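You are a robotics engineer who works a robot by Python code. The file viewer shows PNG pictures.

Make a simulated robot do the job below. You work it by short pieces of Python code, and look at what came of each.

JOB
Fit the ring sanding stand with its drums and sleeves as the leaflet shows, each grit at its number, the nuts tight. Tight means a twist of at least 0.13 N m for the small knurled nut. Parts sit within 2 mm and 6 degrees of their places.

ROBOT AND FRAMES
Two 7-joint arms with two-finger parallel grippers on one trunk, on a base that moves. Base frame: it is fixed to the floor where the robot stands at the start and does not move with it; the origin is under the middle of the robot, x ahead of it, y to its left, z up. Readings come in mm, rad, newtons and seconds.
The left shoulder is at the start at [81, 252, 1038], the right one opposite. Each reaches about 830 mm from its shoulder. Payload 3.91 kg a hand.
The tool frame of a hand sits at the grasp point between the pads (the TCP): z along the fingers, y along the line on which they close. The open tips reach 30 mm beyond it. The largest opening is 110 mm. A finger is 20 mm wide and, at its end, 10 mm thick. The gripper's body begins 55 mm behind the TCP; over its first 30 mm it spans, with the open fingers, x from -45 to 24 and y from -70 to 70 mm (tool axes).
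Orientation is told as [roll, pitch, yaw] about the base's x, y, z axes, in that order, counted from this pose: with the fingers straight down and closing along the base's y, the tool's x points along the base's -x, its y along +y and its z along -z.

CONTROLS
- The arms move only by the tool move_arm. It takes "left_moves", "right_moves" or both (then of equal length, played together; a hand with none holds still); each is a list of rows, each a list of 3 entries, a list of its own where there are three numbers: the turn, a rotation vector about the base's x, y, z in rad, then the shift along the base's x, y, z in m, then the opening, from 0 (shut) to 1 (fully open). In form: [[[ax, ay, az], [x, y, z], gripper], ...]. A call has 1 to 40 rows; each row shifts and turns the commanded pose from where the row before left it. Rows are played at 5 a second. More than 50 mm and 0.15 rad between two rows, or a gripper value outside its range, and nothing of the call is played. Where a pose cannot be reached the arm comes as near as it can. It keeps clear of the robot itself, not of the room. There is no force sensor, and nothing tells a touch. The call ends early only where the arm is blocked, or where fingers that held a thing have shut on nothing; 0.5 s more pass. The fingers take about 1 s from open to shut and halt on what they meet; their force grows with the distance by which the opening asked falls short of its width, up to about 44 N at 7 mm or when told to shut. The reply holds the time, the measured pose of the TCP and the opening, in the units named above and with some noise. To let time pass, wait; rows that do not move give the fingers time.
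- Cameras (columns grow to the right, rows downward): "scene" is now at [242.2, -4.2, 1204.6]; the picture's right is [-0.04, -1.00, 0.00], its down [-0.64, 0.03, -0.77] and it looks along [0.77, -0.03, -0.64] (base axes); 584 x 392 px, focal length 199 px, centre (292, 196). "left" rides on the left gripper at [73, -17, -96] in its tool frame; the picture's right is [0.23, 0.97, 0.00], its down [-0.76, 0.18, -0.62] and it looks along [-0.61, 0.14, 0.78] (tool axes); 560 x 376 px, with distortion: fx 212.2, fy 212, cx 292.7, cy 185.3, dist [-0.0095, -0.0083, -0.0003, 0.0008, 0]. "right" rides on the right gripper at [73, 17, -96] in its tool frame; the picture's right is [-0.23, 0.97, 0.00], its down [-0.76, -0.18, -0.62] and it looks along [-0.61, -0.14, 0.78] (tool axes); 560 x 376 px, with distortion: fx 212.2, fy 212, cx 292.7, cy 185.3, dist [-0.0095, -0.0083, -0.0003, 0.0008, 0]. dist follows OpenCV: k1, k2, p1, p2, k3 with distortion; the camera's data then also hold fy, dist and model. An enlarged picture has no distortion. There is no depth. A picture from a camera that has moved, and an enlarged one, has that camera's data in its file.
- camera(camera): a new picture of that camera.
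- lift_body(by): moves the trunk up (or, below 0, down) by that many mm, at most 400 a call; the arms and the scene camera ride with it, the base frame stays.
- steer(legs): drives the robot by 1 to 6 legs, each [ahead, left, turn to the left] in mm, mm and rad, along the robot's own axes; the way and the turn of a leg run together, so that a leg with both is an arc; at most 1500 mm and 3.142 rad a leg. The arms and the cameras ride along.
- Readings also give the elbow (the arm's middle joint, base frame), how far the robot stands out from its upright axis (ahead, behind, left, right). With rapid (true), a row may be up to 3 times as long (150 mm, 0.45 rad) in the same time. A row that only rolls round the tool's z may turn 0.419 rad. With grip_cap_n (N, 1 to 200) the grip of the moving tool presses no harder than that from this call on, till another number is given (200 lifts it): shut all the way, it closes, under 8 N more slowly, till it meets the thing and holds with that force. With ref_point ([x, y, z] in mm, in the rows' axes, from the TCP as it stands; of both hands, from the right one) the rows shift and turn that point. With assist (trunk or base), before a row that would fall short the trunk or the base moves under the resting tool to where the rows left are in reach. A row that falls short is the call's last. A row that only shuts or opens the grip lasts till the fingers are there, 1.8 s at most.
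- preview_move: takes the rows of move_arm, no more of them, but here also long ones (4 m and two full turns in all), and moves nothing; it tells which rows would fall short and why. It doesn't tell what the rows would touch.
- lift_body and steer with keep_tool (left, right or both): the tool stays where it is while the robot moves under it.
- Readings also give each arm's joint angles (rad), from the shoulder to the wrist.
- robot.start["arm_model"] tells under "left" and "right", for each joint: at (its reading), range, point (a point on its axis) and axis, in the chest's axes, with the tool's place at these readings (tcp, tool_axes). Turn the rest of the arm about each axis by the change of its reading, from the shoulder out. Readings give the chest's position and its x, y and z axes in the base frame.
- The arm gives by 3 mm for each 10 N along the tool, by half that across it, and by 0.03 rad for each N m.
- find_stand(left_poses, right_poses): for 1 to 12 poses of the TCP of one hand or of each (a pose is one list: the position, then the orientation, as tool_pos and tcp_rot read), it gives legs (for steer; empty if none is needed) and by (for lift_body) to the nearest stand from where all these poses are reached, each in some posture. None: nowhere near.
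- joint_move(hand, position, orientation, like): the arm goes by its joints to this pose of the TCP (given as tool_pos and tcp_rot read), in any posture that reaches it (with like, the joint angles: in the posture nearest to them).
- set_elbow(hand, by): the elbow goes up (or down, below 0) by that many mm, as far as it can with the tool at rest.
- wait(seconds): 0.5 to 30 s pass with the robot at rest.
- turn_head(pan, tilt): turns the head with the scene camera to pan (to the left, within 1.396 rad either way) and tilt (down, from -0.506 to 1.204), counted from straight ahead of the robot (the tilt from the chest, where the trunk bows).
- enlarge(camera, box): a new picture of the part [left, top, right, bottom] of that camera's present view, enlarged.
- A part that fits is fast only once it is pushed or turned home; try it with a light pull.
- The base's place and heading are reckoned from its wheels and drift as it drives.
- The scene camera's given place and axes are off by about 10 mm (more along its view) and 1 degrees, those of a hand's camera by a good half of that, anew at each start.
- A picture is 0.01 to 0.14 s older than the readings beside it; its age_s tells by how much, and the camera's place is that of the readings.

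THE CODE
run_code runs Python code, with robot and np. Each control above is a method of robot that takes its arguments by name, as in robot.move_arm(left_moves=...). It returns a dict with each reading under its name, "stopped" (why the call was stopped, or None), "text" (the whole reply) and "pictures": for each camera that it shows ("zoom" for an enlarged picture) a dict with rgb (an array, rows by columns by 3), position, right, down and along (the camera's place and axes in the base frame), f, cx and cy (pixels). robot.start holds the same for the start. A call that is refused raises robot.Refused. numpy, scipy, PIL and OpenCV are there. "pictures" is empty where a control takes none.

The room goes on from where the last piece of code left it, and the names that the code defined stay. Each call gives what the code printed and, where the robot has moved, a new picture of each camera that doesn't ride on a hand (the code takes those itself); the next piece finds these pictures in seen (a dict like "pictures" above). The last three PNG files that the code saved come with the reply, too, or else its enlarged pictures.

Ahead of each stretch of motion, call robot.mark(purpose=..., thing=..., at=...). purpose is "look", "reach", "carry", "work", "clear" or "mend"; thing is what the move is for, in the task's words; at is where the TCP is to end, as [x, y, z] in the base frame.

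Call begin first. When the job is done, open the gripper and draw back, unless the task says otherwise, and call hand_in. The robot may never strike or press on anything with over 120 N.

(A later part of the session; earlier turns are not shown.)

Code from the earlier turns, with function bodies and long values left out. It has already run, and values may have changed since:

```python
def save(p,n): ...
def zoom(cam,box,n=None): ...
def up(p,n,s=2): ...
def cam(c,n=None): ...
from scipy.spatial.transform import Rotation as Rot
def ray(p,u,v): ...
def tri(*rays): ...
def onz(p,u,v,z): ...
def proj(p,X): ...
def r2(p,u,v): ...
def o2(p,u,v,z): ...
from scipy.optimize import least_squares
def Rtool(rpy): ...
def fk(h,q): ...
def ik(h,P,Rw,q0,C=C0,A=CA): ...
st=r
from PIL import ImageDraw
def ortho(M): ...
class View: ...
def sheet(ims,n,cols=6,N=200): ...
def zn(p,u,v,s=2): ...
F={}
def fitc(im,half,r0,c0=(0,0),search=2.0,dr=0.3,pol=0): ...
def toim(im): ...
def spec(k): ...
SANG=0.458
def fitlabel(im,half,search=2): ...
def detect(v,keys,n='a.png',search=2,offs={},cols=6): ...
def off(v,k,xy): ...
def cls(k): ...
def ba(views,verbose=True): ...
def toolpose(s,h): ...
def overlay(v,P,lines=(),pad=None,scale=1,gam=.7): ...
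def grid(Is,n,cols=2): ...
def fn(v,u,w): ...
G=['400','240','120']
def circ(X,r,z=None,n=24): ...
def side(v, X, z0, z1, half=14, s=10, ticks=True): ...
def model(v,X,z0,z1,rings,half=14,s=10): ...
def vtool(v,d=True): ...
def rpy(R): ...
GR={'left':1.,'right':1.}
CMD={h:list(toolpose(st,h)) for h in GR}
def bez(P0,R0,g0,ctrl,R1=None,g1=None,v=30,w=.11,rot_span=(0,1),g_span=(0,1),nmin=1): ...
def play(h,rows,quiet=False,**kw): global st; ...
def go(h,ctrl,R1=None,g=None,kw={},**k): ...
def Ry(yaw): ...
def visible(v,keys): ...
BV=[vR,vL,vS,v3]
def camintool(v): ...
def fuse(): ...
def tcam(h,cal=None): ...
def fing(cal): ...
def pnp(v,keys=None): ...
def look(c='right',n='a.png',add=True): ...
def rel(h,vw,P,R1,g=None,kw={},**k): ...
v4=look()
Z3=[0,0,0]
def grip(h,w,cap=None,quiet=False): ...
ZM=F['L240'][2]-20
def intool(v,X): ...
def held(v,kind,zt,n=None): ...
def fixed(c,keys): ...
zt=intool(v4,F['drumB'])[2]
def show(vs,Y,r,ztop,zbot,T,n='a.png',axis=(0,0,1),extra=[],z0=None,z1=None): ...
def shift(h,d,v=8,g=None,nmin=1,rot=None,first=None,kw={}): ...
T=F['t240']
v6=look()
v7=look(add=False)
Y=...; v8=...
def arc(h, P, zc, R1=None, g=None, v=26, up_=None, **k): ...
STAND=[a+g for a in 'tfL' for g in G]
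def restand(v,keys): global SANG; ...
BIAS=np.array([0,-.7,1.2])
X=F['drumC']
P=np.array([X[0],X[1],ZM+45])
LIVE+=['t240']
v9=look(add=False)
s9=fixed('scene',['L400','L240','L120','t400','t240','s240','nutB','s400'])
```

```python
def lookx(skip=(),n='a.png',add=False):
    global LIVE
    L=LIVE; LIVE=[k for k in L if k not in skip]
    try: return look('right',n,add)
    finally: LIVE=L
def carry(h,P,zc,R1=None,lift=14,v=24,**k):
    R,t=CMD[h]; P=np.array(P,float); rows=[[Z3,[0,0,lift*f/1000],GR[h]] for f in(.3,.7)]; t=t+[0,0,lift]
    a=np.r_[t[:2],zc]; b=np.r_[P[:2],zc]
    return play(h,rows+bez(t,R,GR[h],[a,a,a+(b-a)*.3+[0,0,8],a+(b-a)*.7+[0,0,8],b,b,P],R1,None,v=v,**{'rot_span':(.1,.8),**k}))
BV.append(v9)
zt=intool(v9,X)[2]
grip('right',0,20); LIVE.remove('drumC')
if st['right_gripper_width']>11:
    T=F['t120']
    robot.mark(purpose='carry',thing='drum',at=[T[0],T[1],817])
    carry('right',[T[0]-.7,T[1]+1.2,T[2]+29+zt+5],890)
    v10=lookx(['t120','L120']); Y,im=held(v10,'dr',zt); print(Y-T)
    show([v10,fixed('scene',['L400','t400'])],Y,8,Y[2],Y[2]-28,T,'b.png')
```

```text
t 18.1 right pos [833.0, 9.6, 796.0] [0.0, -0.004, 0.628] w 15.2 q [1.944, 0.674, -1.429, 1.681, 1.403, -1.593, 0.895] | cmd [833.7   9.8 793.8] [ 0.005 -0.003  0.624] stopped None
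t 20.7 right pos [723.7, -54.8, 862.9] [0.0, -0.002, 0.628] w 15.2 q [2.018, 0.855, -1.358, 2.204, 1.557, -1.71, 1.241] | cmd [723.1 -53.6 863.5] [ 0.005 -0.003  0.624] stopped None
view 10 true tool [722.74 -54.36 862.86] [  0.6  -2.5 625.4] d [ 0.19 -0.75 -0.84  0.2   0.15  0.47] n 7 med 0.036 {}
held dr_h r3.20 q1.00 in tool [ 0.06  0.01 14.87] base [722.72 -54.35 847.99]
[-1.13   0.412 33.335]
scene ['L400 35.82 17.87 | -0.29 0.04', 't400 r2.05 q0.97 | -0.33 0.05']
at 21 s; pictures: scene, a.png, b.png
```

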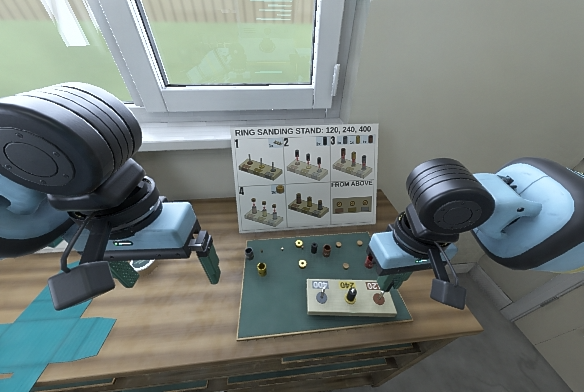

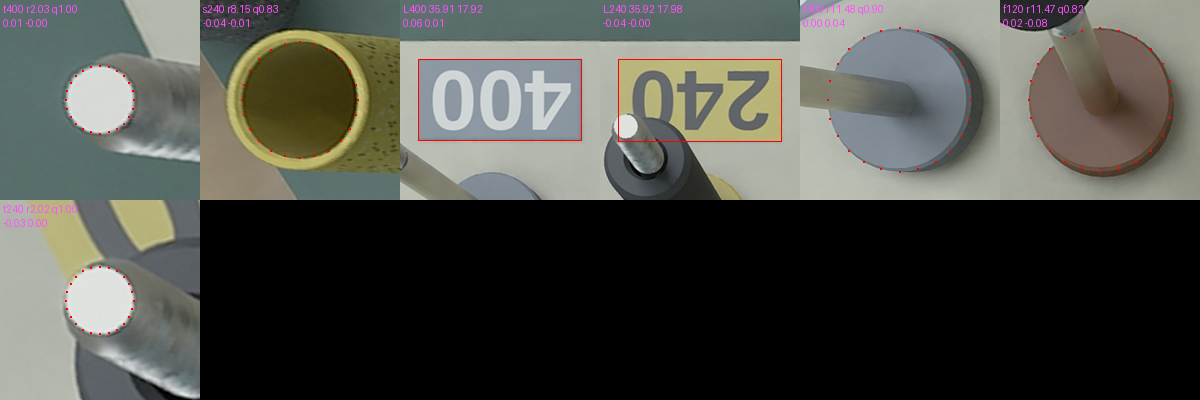

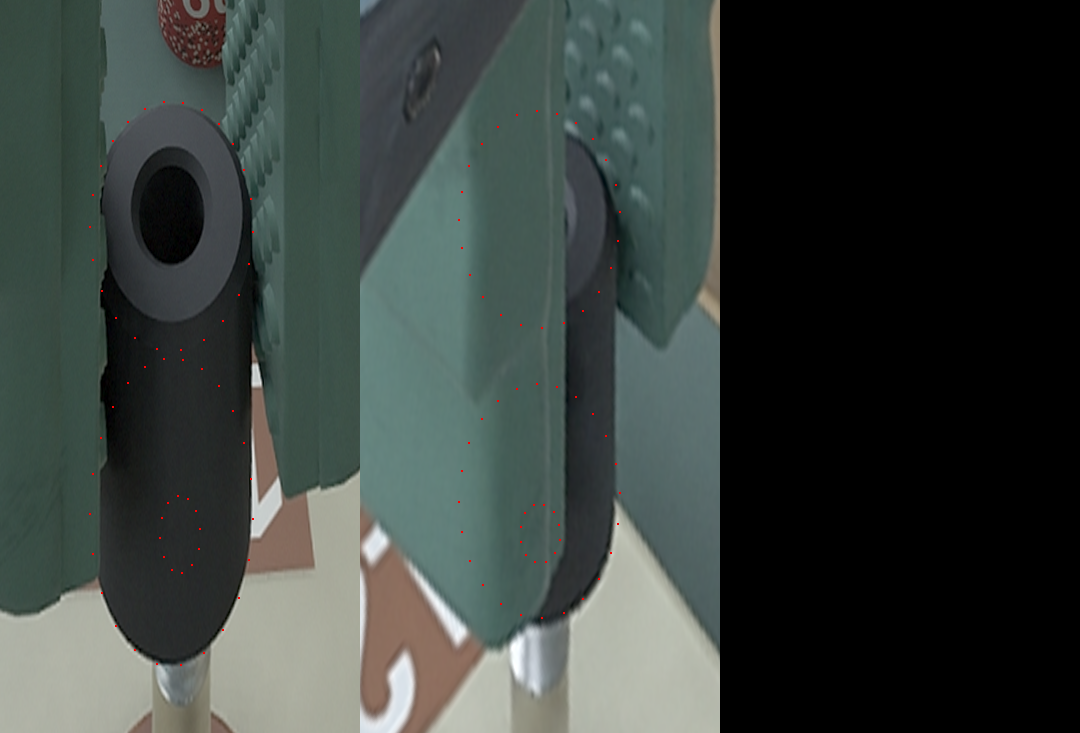

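```python
def put_drum(g,Y,zt):
    T=F['t'+g]; sk=['t'+g,'L'+g,'f'+g]
    d=T-Y; shift('right',[d[0]*.85,d[1]*.85,d[2]+29.3],nmin=2)
    v=lookx(sk); Y,_=held(v,'dr',zt); print(Y-T)
    if np.linalg.norm((Y-T)[:2])>1.2: return False,Y,v
    d=T-Y; shift('right',[d[0]*.6,d[1]*.6,-8],v=3,first=.3)
    v=lookx(sk); Y2,_=held(v,'dr',zt); print(Y2-T)
    if abs(Y2[2]-Y[2]+8)>1.7 or np.linalg.norm((Y2-T)[:2])>.7: return False,Y2,v
    shift('right',[0,0,F['f'+g][2]+29-Y2[2]-.6],v=7)
    v=lookx(sk); R,t=vtool(v); Y=R@[0,0,zt]+t; print(Y-F['f'+g])
    show([v,fixed('scene',[])],Y,8,Y[2],Y[2]-28,T,'b.png')
    return True,Y,v
ok,Y,v=put_drum('120',Y,zt); print(ok)
```

```text
t 21.5 right pos [724.5, -54.2, 858.8] [0.001, -0.002, 0.624] w 15.2 q [2.009, 0.855, -1.363, 2.199, 1.545, -1.703, 1.236] | cmd [724.1 -53.9 859.5] [ 0.005 -0.003  0.624] stopped None
view 11 true tool [724.08 -53.85 858.61] [ -0.2  -3.1 625. ] d [-0.39 -1.99  1.07  0.17  0.57 -0.04] n 6 med 0.033 {}
held dr_h r3.20 q1.00 in tool [ 0.05  0.01 14.87] base [724.07 -53.84 843.74]
[ 0.226  0.927 29.084]
t 22.4 right pos [723.5, -55.4, 852.4] [0.0, -0.002, 0.625] w 15.2 q [1.995, 0.86, -1.368, 2.204, 1.529, -1.695, 1.234] | cmd [724.  -54.5 851.5] [ 0.005 -0.003  0.624] stopped None
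view 12 true tool [723.8  -55.35 852.33] [  0.4  -2.7 626.3] d [-0.39 -0.85  1.47 -0.14  0.4   0.27] n 5 med 0.017 {}
held dr_h r3.21 q1.00 in tool [ 0.06  0.02 14.87] base [723.77 -55.33 837.45]
[-0.075 -0.567 22.801]
False
at 22 s; pictures: scene, a.png
```

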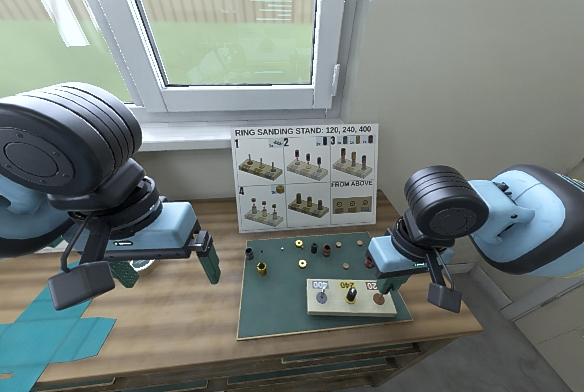

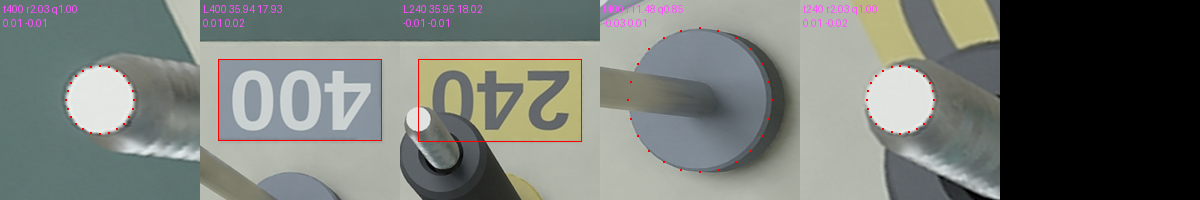

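```python
g='120'
shift('right',[0,.3,F['f'+g][2]+29-Y[2]-.3],v=7,first=.2)
v=lookx(['t120','L120','f120']); R,t=vtool(v); Y=R@[0,0,zt]+t; print(Y-F['f'+g])
show([v,fixed('scene',[])],Y,8,Y[2],Y[2]-28,T,'b.png')
```

```text
t 23.9 right pos [723.1, -56.0, 818.5] [0.0, -0.004, 0.625] w 15.2 q [1.927, 0.862, -1.407, 2.199, 1.44, -1.648, 1.223] | cmd [724.  -54.2 815.9] [ 0.005 -0.003  0.624] stopped None
view 13 true tool [723.21 -54.93 818.58] [  0.1  -6.1 625.1] d [ 1.32 -1.99 -0.79  0.43  0.09 -0.05] n 5 med 0.086 {}
[-0.563 -0.108 30.532]
scene []
at 24 s; pictures: scene, a.png, b.png
```

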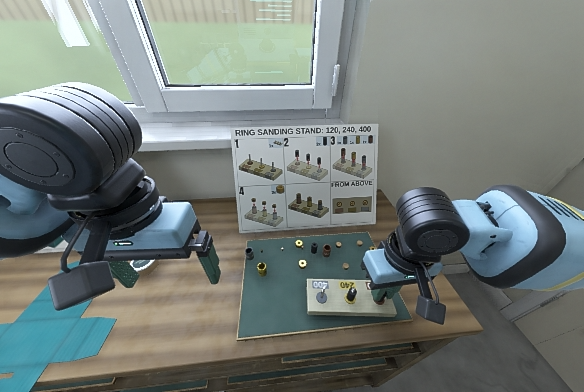

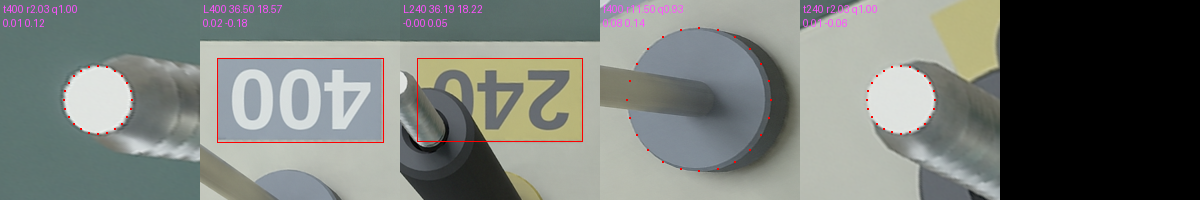

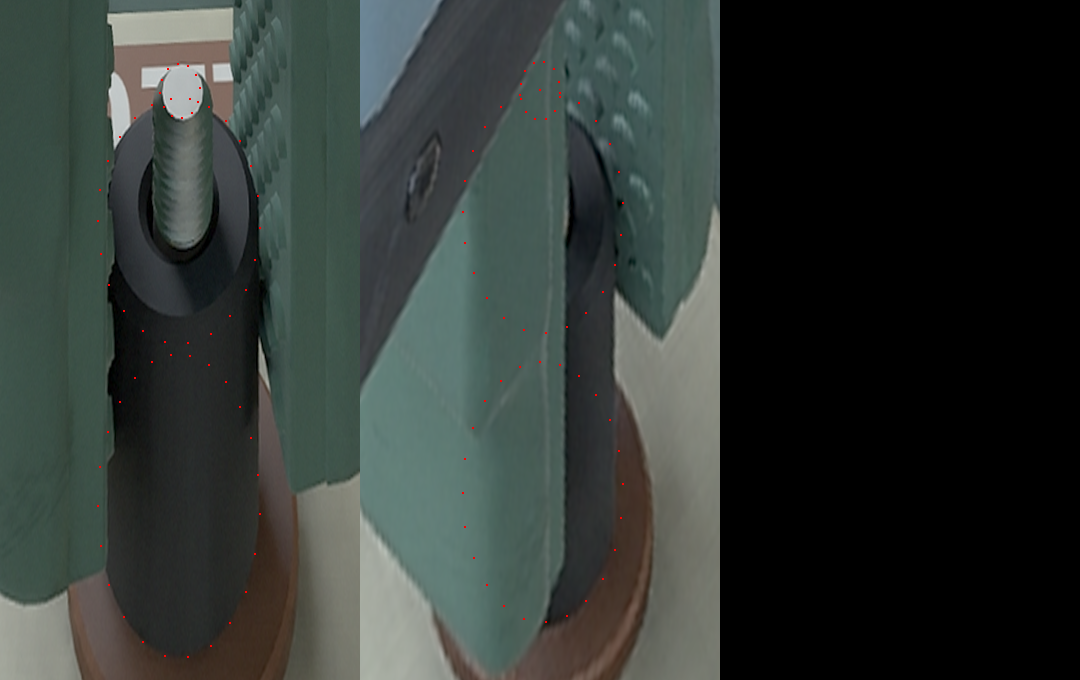

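```python
def ringz(v,T,r0,z0,pol=0,search=2.5,dr=.3):
    # height at which a ring of radius r0 is centred on the upright axis through T
    z=z0
    for it in range(2):
        half=r0+search+2; X=np.r_[T[:2],z]; im=v.rect(X,half); cx,cy,r,q=fitc(im,half,r0,search=search,pol=pol,dr=dr)
        o,d=v.ray(v.nrm(X+[-cy,-cx,0])); s_=((T-o)[:2]@d[:2])/(d[:2]@d[:2]); P=o+s_*d; z=P[2]
    I=toim(im); s=100/half; D=ImageDraw.Draw(I)
    for a in np.linspace(0,6.283,24,endpoint=False):
        x,y=100+s*(cx+r*np.cos(a)),100+s*(cy+r*np.sin(a)); D.rectangle([x-.5,y-.5,x+.5,y+.5],fill=(255,0,0))
    print('ring z %.2f (%.2f over flange) side %.2f r %.2f q %.2f'%(z,z-F['f240'][2],np.linalg.norm((P-T)[:2]),r,q)); return z,('',I)
zf=F['f240'][2]
ims=[ringz(w,F['t240'],6.9,zf+30)[1] for w in (v10,v)]+[ringz(v,F['t120'],6.9,zf+31)[1],ringz(v8,F['t240'],6.9,zf+31)[1],ringz(v4,F['drumB'],6.9,F['drumB'][2]+1)[1]]
print(F['drumB'],F['t240'][2]-zf)
sheet(ims,'a.png')
grid([model(w,F['t240'],zf-15,zf+50,[(8,zf+1),(8,zf+29)],18) for w in (v,s9,fixed('left',[]))],'b.png',3)
```

```text
ring z 804.48 (31.30 over flange) side 0.36 r 7.18 q 0.51
ring z 804.01 (30.84 over flange) side 0.35 r 7.08 q 0.60
ring z 803.76 (30.58 over flange) side 0.19 r 7.06 q 0.64
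ring z 803.68 (30.50 over flange) side 0.54 r 7.00 q 0.65
ring z 779.91 (6.74 over flange) side 0.04 r 7.11 q 0.61
[762.794  62.709 778.858] 41.47831490733142
left []
at 24 s; pictures: a.png, b.png
```

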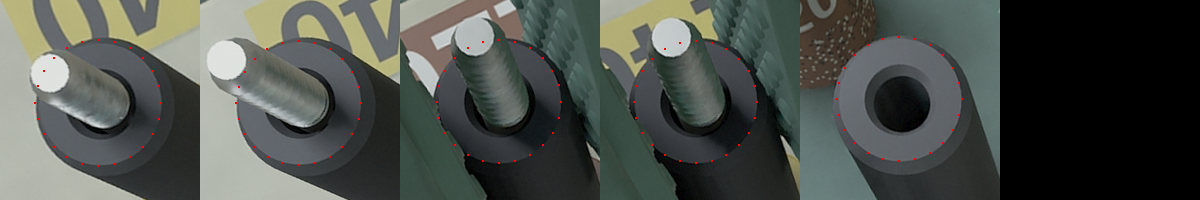

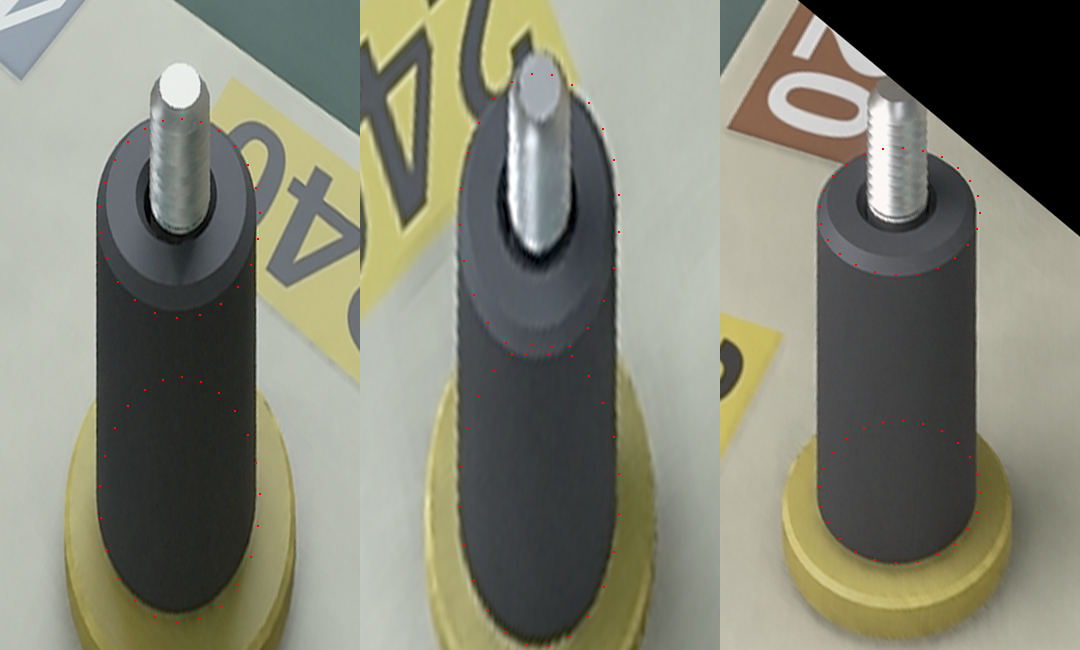

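```python
robot.mark(purpose='clear',thing='drum',at=[T[0],T[1],860])
grip('right',32); LIVE.remove('f120')
X=F['drumA']; P=np.array([X[0],X[1],ZM+45])
robot.mark(purpose='reach',thing='drum',at=P.tolist())
def yawed(h,y):
    return Rot.from_rotvec([0,0,y-rpy(CMD[h][0])[2]]).as_matrix()@CMD[h][0]
def Rb(y): return Rot.from_rotvec([.003,.003,0]).as_matrix()@Ry(y)
arc('right',P-[0,-.5,.5],868,Rb(1.35))
v=lookx(); print(intool(v,X)); zt=intool(v,X)[2]; up(v.full,'b.png')
```

```text
t 24.5 right pos [724.0, -55.1, 816.2] [0.0, -0.004, 0.625] w 32.0 q [1.923, 0.86, -1.408, 2.199, 1.435, -1.646, 1.223] | cmd [724.  -54.2 815.9] [ 0.005 -0.003  0.624] stopped None
t 27.1 right pos [784.6, 114.0, 793.6] [0.003, -0.005, 1.349] w 32.0 q [1.983, 0.37, -1.475, 1.501, 1.407, -1.588, 0.302] | cmd [784.6 116.6 794.5] [ 0.004 -0.002  1.35 ] stopped None
view 14 true tool [784.27 113.68 794.5 ] [   2.    -3.8 1348.6] d [-0.01 -1.04 -0.01  0.56  0.11  0.08] n 3 med 0.043 {}
[-2.393  0.214 15.652]
at 27 s; pictures: scene, a.png, b.png
```

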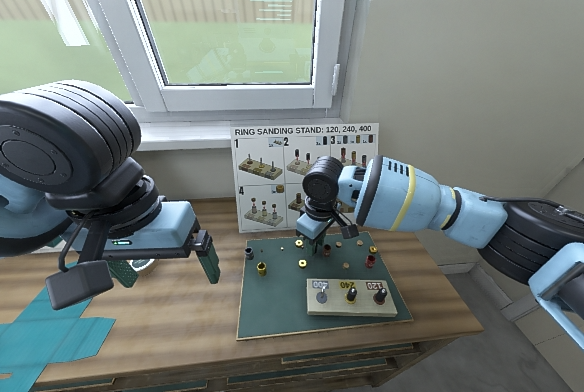

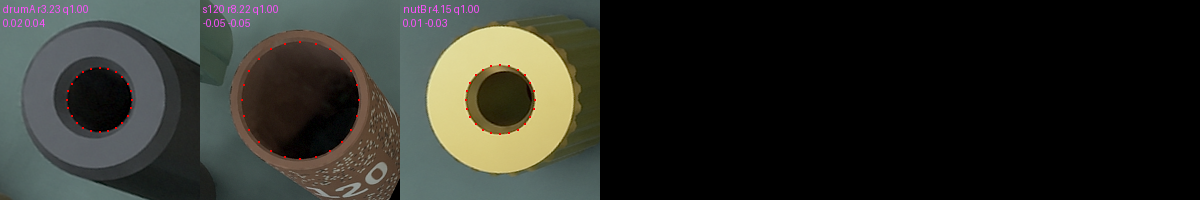

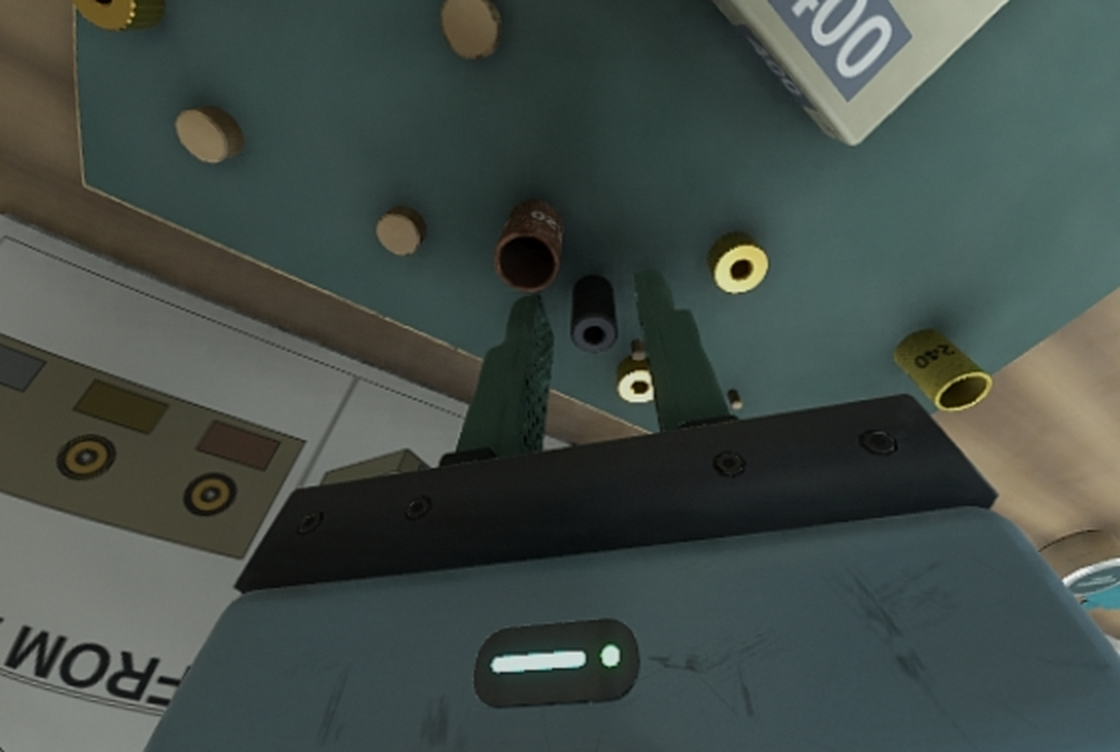

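```python
detect(v,['s240','nutA'],None,1); BV.append(v)
def close_on(v,X,cap=20):
    R,t=vtool(v); p=intool(v,X); d=R@[p[0],p[1],0]; d[2]=0
    rows=[[Z3,(d*.8/1000).tolist(),GR['right']-6/110]] if np.linalg.norm(d)>.9 else []
    play('right',rows+[[Z3,Z3,0]],grip_cap_n=cap)
close_on(v,X)
v=lookx(); print(intool(v,X)); zt=intool(v,X)[2]
LIVE.remove('drumA')
if st['right_gripper_width']>11:
    T=F['t400']
    robot.mark(purpose='carry',thing='drum',at=[T[0],T[1],817])
    carry('right',[T[0],T[1]+1.2,T[2]+29+zt+5],890,Rb(.7))
    LIVE+=['t120'] if 't120' not in LIVE else []
    v=lookx(['t400','L400'],add=True); Y,im=held(v,'dr',zt); print(Y-T)
    show([v,fixed('scene',[]),fixed('left',[])],Y,8,Y[2],Y[2]-28,T,'b.png')
```

```text
t 28.5 right pos [782.9, 116.9, 796.2] [0.003, -0.005, 1.349] w 15.4 q [1.984, 0.361, -1.473, 1.491, 1.407, -1.59, 0.3] | cmd [784.8 118.5 794.5] [ 0.004 -0.002  1.35 ] stopped None
view 15 true tool [783.76 116.56 795.87] [   0.6   -4.2 1347.4] d [-0.2  -2.25 -0.72  0.93  0.32 -0.4 ] n 3 med 0.12 {'drumA': 0.72}
[ 0.315 -0.899 17.014]
t 31.1 right pos [672.1, 51.3, 866.4] [0.005, -0.001, 0.701] w 15.3 q [2.046, 0.485, -1.389, 2.032, 1.539, -1.726, 1.367] | cmd [670.8  53.6 865.7] [0.004 0.    0.7  ] stopped None
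view 16 true tool [671.6   50.57 866.09] [  5.4  -1.5 699.2] d [-0.47  0.22 -0.73  0.18  0.19 -0.52] n 8 med 0.042 {}
held dr_h r3.24 q1.00 in tool [ 0.12 -0.13 17.01] base [671.56  50.48 849.08]
[ 0.717 -1.92  34.424]
scene []
left []
at 31 s; pictures: scene, a.png, b.png
```

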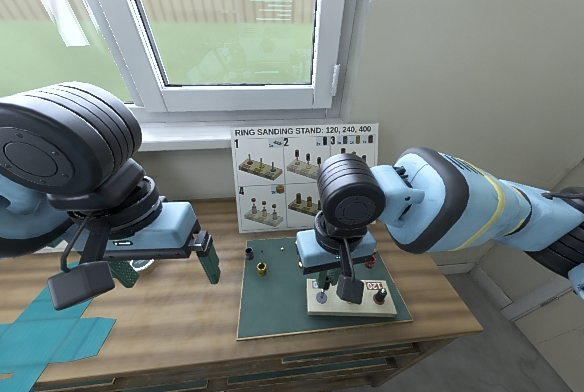

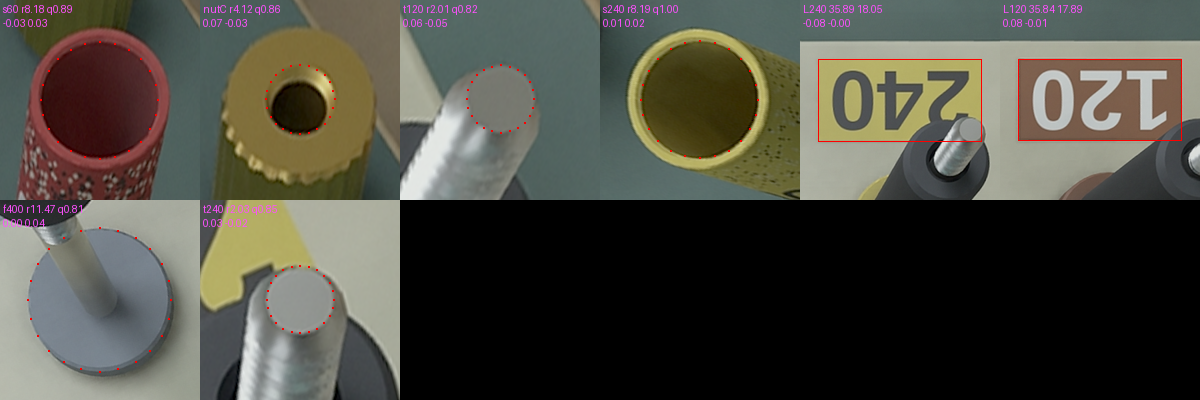

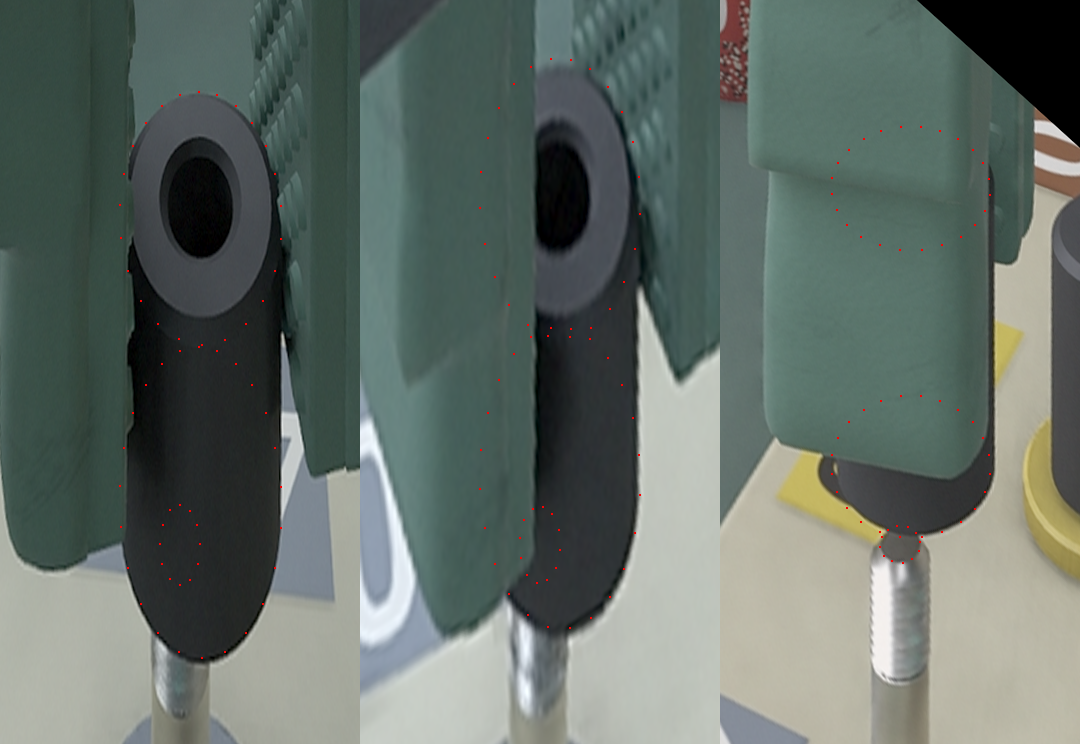

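```python
def put_drum(g,Y,zt):
    T=F['t'+g]; sk=['t'+g,'L'+g,'f'+g]
    d=T-Y; shift('right',[d[0]-.2,d[1]-.8,d[2]+29.3],nmin=2)
    v=lookx(sk); Y,_=held(v,'dr',zt); print(Y-T)
    if np.linalg.norm((Y-T)[:2])>1.2: return False,Y,v
    d=T-Y; shift('right',[d[0]*.5,d[1]*.5,-8],v=3,first=.3)
    v=lookx(sk); Y2,_=held(v,'dr',zt); print(Y2-T)
    if abs(Y2[2]-Y[2]+8)>2.5 or np.linalg.norm((Y2-T)[:2])>.8: return False,Y2,v
    shift('right',[0,0,F['f'+g][2]+29-Y2[2]-.3],v=7)
    v=lookx(sk[1:]); R,t=vtool(v); Y=R@[0,0,zt]+t; print(Y-F['f'+g])
    show([v,fixed('scene',[]),fixed('left',[])],Y,8,Y[2],Y[2]-28,T,'b.png')
    return True,Y,v
ok,Y,v=put_drum('400',Y,zt); print(ok)
```

```text
t 32.0 right pos [668.4, 51.9, 860.2] [0.005, -0.001, 0.701] w 15.3 q [2.035, 0.48, -1.398, 2.028, 1.524, -1.717, 1.367] | cmd [669.9  54.7 860.5] [0.004 0.    0.7  ] stopped None
view 17 true tool [670.26  52.46 859.63] [  5.5  -0.6 699.3] d [ 0.12 -0.71 -0.83  1.71 -0.17 -0.31] n 6 med 0.046 {}
held dr_h r3.24 q1.00 in tool [ 0.1  -0.13 17.01] base [670.21  52.38 842.62]
[-0.626 -0.02  27.965]
t 33.2 right pos [670.7, 52.0, 853.2] [0.003, -0.001, 0.701] w 15.3 q [2.023, 0.48, -1.407, 2.028, 1.506, -1.71, 1.363] | cmd [670.2  54.7 852.5] [0.004 0.    0.7  ] stopped None
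view 18 true tool [670.71  52.72 852.41] [  4.8  -1.1 699.5] d [ 0.76  0.29 -0.79  0.9  -0.04 -0.02] n 6 med 0.043 {}
held dr_h r3.26 q1.00 in tool [ 0.14 -0.11 17.01] base [670.63  52.62 835.39]
[-0.213  0.22  20.742]
t 34.5 right pos [671.4, 53.9, 819.7] [0.001, -0.001, 0.7] w 15.3 q [1.963, 0.482, -1.449, 2.019, 1.431, -1.672, 1.351] | cmd [670.2  54.7 819. ] [0.004 0.    0.7  ] stopped None
view 19 true tool [671.19  53.14 819.12] [  1.8   0.  698.7] d [-0.36  0.1  -0.47  0.53 -0.53 -0.16] n 5 med 0.048 {}
[ 0.327  0.759 28.928]
scene []
left []
True
at 34 s; pictures: scene, a.png, b.png
```

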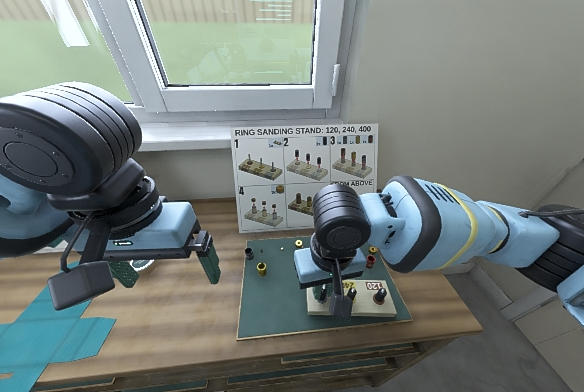

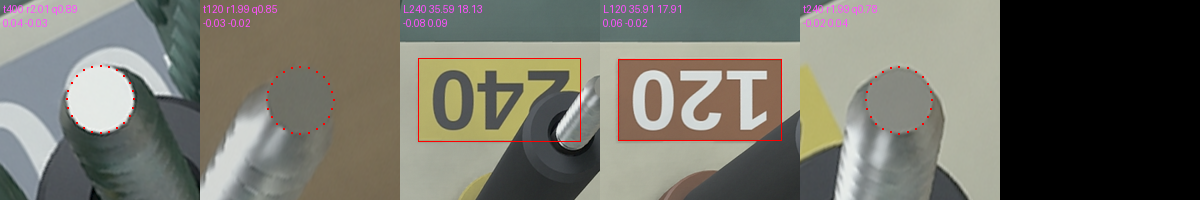

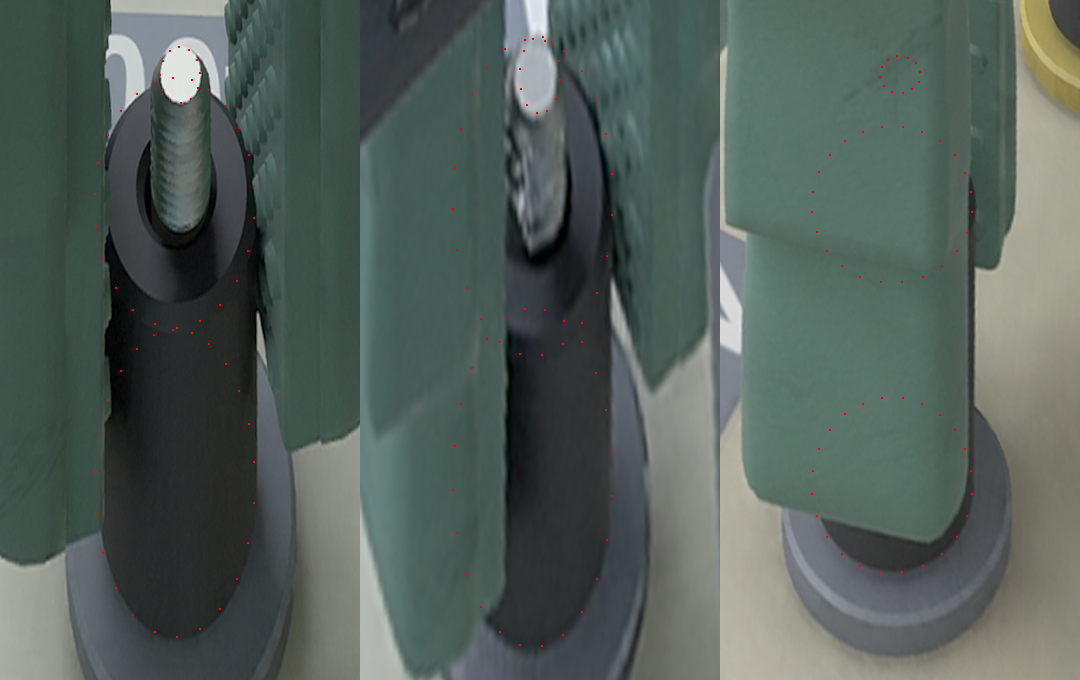

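```python
robot.mark(purpose='clear',thing='drum',at=[T[0],T[1],860])
grip('right',35); LIVE.remove('f400')
X=F['s120']; P=np.array([X[0],X[1],ZM+44])
robot.mark(purpose='reach',thing='120 sleeve',at=P.tolist())
arc('right',P-[0,-1.3,.3],866,Rb(.65))
v=lookx(); print(intool(v,X)); zt=intool(v,X)[2]; up(v.full,'b.png')
s=fixed('scene',['L400','L240','L120','t400','t240','t120','s240','nutB','s400','s60']); l=fixed('left',['L400','L240','s400','t400','nutB'])
```

```text
t 35.0 right pos [669.3, 54.3, 818.3] [0.001, 0.001, 0.7] w 35.1 q [1.963, 0.48, -1.45, 2.018, 1.429, -1.67, 1.353] | cmd [670.2  54.7 819. ] [0.004 0.    0.7  ] stopped None
t 37.2 right pos [792.5, 84.9, 793.2] [0.005, 0.002, 0.649] w 35.1 q [1.963, 0.457, -1.459, 1.581, 1.4, -1.593, 0.993] | cmd [791.8  85.2 793.7] [0.004 0.001 0.65 ] stopped None
view 20 true tool [791.46  85.03 793.71] [  5.8   2.2 648.8] d [ 0.19  0.62  0.15  0.02  0.11 -0.09] n 5 med 0.023 {}
[ 0.397 -1.213 14.876]
scene ['L400 35.85 17.89 | -0.28 0.05', 'L240 35.74 17.85 | -0.33 0.08', 'L120 35.78 17.83 | -0.32 0.11', 't400 r2.04 q1.00 | -0.33 0.06', 't240 r2.37 q0.38 | -0.73 1.06', 't120 r2.37 q0.43 | -0.64 0.59', 's240 r8.12 q0.79 | -0.14 -0.10', 'nutB r3.94 q0.81 | -0.30 -0.06', 's400 r8.07 q0.62 | -0.13 -0.08', 's60 r8.13 q0.88 | -0.42 0.12']
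left ['L400 35.91 17.92 | -0.01 -0.00', 'L240 35.85 17.83 | -0.10 0.02', 's400 r8.13 q0.93 | 0.10 0.06', 't400 r1.98 q0.89 | -0.05 -0.01', 'nutB r4.12 q0.86 | 0.08 0.05']
at 37 s; pictures: scene, a.png, b.png
```

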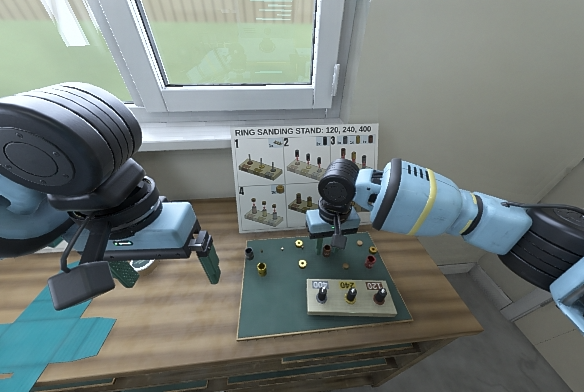

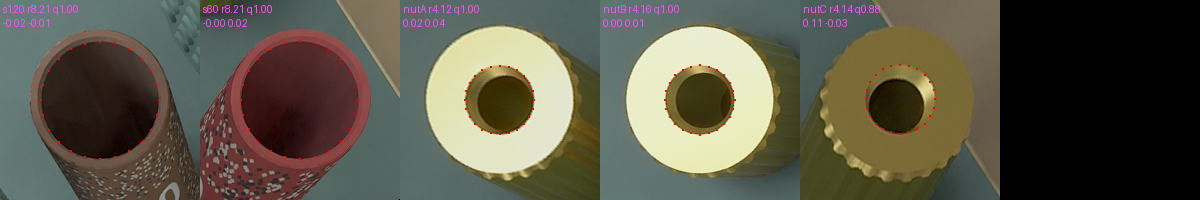

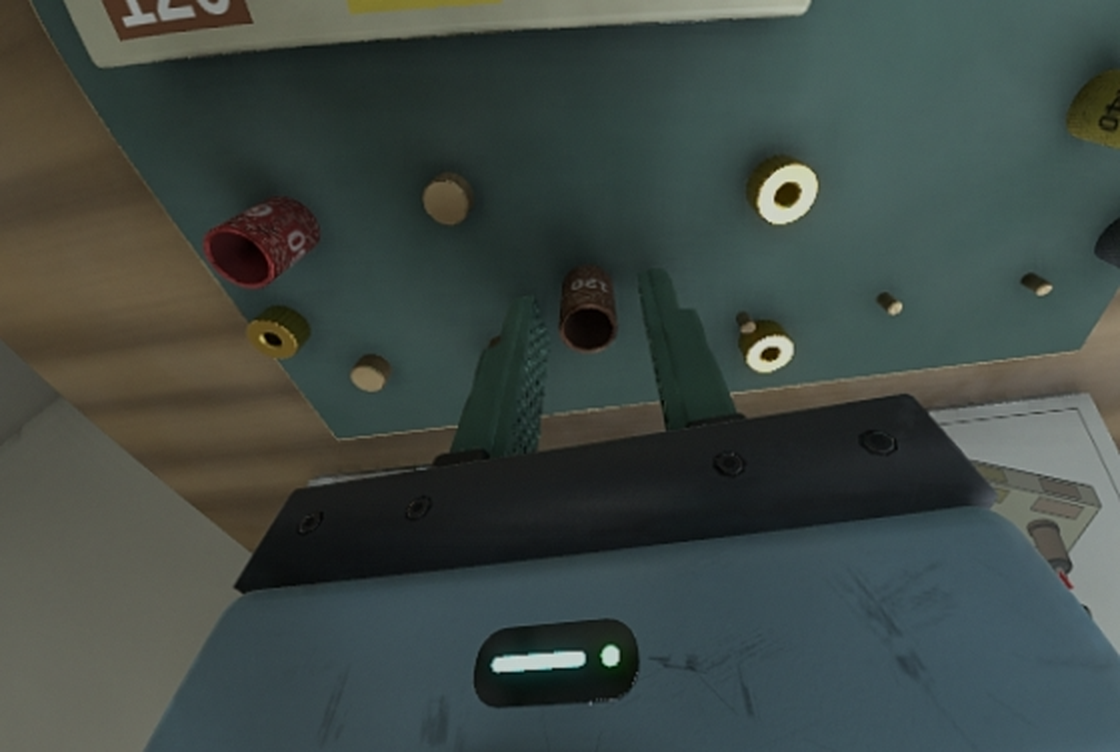

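```python
BV.append(v); ba(BV); SANG=np.arctan2(*(F['t120']-F['t400'])[:2]*[1,-1]); ZM=F['L240'][2]-20; zf=F['f240'][2]
print(np.linalg.norm(F['t400']-F['t120'])/2,{k:F[k].round(2) for k in('s120','drumB','t240','f240','nutA','L240')})
X=F['s120']; close_on(v,X,15); LIVE.remove('s120')
v=lookx(); print(intool(v,X)); zt=intool(v,X)[2]; held(v,'s',zt)
if st['right_gripper_width']>15:
    T=F['t120']
    robot.mark(purpose='carry',thing='120 sleeve',at=[T[0],T[1],817])
    carry('right',[T[0],T[1]+1.2,zf+30+29+zt+6],890)
    v=lookx(['t120','L120']); Y,im=held(v,'s',zt); print(Y-T)
    show([v,fixed('scene',[])],Y,9.8,Y[2],Y[2]-28.5,T,'b.png',extra=[circ(T,8,zf+1)],z0=zf-15)
```

```text
cost 59.7 dof 198
left [ 3.14 -1.61 -5.06 -3.83  4.1  10.67  0.42] +- [2.5 2.3 1.9 0.4 0.4 0.5 2.3]
right [-2.32 -3.94  3.11 -0.97  1.9  -8.97 -0.24] +- [1.4 1.3 1.4 0.2 0.3 0.5 1.6]
scene [10.34  8.73 -0.38 -2.44  2.19  1.4   2.15] +- [2.6 2.5 2.3 0.9 1.  1.2 2.2]
0 right [-0.74 -0.39  0.16  0.22 -0.22  0.1 ] med 0.03 {}
1 left [ 0.33  0.51 -0.58 -0.06  0.13 -0.07] med 0.03 {}
2 scene [-0.01 -0.24 -0.13 -0.01  0.01 -0.01] med 0.07 {}
3 right [-0.17  0.04  0.46 -0.44  0.09  0.16] med 0.02 {}
4 right [-0.16 -0.4   0.11  0.09 -0.03  0.64] med 0.02 {}
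5 right [-0.11 -0.16  0.89 -0.17 -0.14  0.24] med 0.03 {}
6 right [ 0.11 -1.19  0.15  0.36 -0.33 -0.67] med 0.03 {}
9 right [ 0.11  1.31 -0.66 -0.48  0.03 -0.25] med 0.03 {}
14 right [ 0.04 -0.69 -0.42  0.48  0.15  0.14] med 0.03 {}
16 right [-0.52  0.15 -0.7   0.07  0.22 -0.31] med 0.04 {}
20 right [ 0.14  0.41  0.35 -0.07  0.08  0.04] med 0.01 {}
59.788342656052016 {'s120': array([791.67,  83.8 , 779.03]), 'drumB': array([762.69,  62.65, 779.08]), 't240': array([697.28,  -1.26, 814.92]), 'f240': array([697.28,  -1.26, 773.42]), 'nutA': array([783.44, 160.01, 762.06]), 'L240': array([723.17,  11.57, 770.24])}
t 38.8 right pos [792.6, 83.4, 795.1] [0.005, 0.0, 0.649] w 18.8 q [1.962, 0.464, -1.457, 1.587, 1.4, -1.593, 0.99] | cmd [792.1  84.2 793.7] [0.004 0.001 0.65 ] stopped None
view 21 true tool [792.53  82.65 793.99] [  5.    0.3 648.4] d [ 0.07 -0.43 -0.59  0.57 -0.14 -0.19] n 4 med 0.043 {}
[-0.015  1.354 14.971]
held s_h r8.23 q1.00 in tool [-0.   -0.09 14.97] base [792.53  82.64 779.02]
t 41.8 right pos [725.1, -54.5, 852.2] [0.005, 0.0, 0.649] w 18.8 q [2.005, 0.86, -1.374, 2.197, 1.538, -1.689, 1.208] | cmd [723.8 -53.6 853.4] [0.004 0.001 0.65 ] stopped None
view 22 true tool [724.57 -53.98 852.24] [  4.9   0.1 649.5] d [-0.83 -0.57  1.48 -0.18  0.01  0.1 ] n 4 med 0.016 {}
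held s_h r8.23 q1.00 in tool [-0.   -0.08 14.97] base [724.58 -53.99 837.27]
[ 0.826  0.801 22.357]
scene []
at 42 s; pictures: scene, a.png, b.png
```

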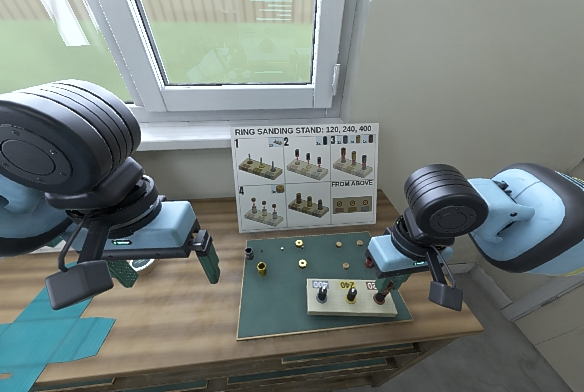

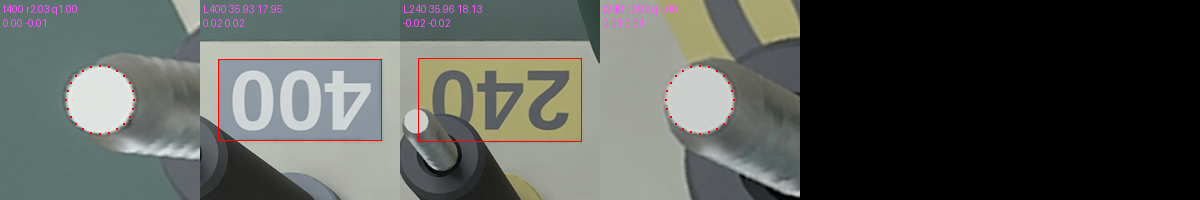

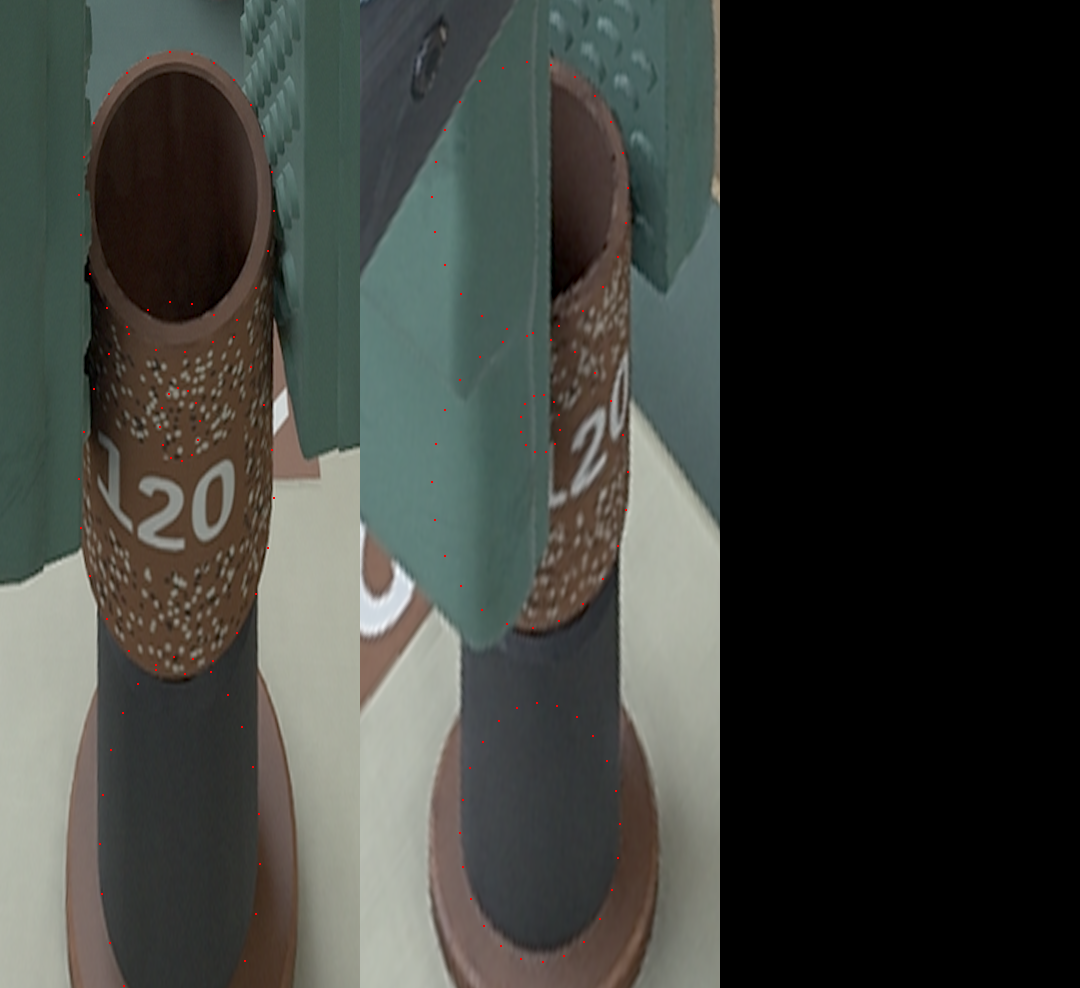

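```python
def put_sleeve(g,Y,zt,b=(0,0)):
    T=F['t'+g]; sk=['t'+g,'L'+g,'f'+g]; B=np.r_[T[:2],zf+29]
    d=B-Y; shift('right',[d[0]+b[0],d[1]+b[1],d[2]+30.6],nmin=2)
    v=lookx(sk); Y,_=held(v,'s',zt); print(Y-B)
    if np.linalg.norm((Y-B)[:2])>1.0: return False,Y,v
    d=B-Y; shift('right',[d[0]*.5,d[1]*.5,-8],v=3,first=.3)
    v=lookx(sk); Y2,_=held(v,'s',zt); print(Y2-B)
    if abs(Y2[2]-Y[2]+8)>2.5 or np.linalg.norm((Y2-B)[:2])>1: return False,Y2,v
    shift('right',[0,0,B[2]-Y2[2]-.5],v=6)
    v=lookx(sk[1:]); Y,_=held(v,'s',zt); print(Y-B)
    show([v,fixed('scene',[])],Y,9.8,Y[2],Y[2]-28.5,T,'b.png')
    return True,Y,v
ok,Y,v=put_sleeve('120',Y,zt,(.15,0)); print(ok)
```

```text
t 42.5 right pos [723.0, -54.0, 847.7] [0.005, 0.002, 0.649] w 18.8 q [1.997, 0.86, -1.377, 2.201, 1.529, -1.684, 1.21] | cmd [723.1 -54.4 849.1] [0.004 0.001 0.65 ] stopped None
view 23 true tool [723.53 -54.53 848.66] [  5.1   0.5 650. ] d [ 0.03 -0.72  0.5   0.27  0.18  0.28] n 4 med 0.026 {}
held s_h r8.23 q1.00 in tool [-0.01 -0.08 14.97] base [723.54 -54.53 833.69]
[-0.213  0.255 31.263]
t 43.5 right pos [723.4, -57.1, 840.1] [0.005, 0.0, 0.649] w 18.8 q [1.979, 0.866, -1.386, 2.204, 1.506, -1.672, 1.206] | cmd [723.2 -54.5 841.1] [0.004 0.001 0.65 ] stopped None
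view 24 true tool [723.32 -55.69 840.34] [  4.6  -0.9 649.7] d [ 0.14 -0.87  1.63  0.53  0.95  0.27] n 4 med 0.026 {}
held s_h r8.23 q1.00 in tool [-0.01 -0.08 14.97] base [723.34 -55.68 825.37]
[-0.411 -0.896 22.949]
t 44.5 right pos [724.1, -55.0, 818.7] [0.005, 0.0, 0.649] w 18.8 q [1.936, 0.866, -1.41, 2.197, 1.449, -1.642, 1.197] | cmd [723.2 -54.5 817.7] [0.004 0.001 0.65 ] stopped None
view 25 true tool [723.84 -55.04 817.79] [  6.3  -1.5 647.6] d [ 1.79 -0.39 -0.76  0.13  0.08 -0.34] n 4 med 0.037 {}
held s_h r8.27 q0.71 in tool [ 0.   -0.04 14.97] base [723.82 -54.99 802.82]
[ 0.069 -0.2    0.398]
scene []
True
at 45 s; pictures: scene, a.png, b.png
```

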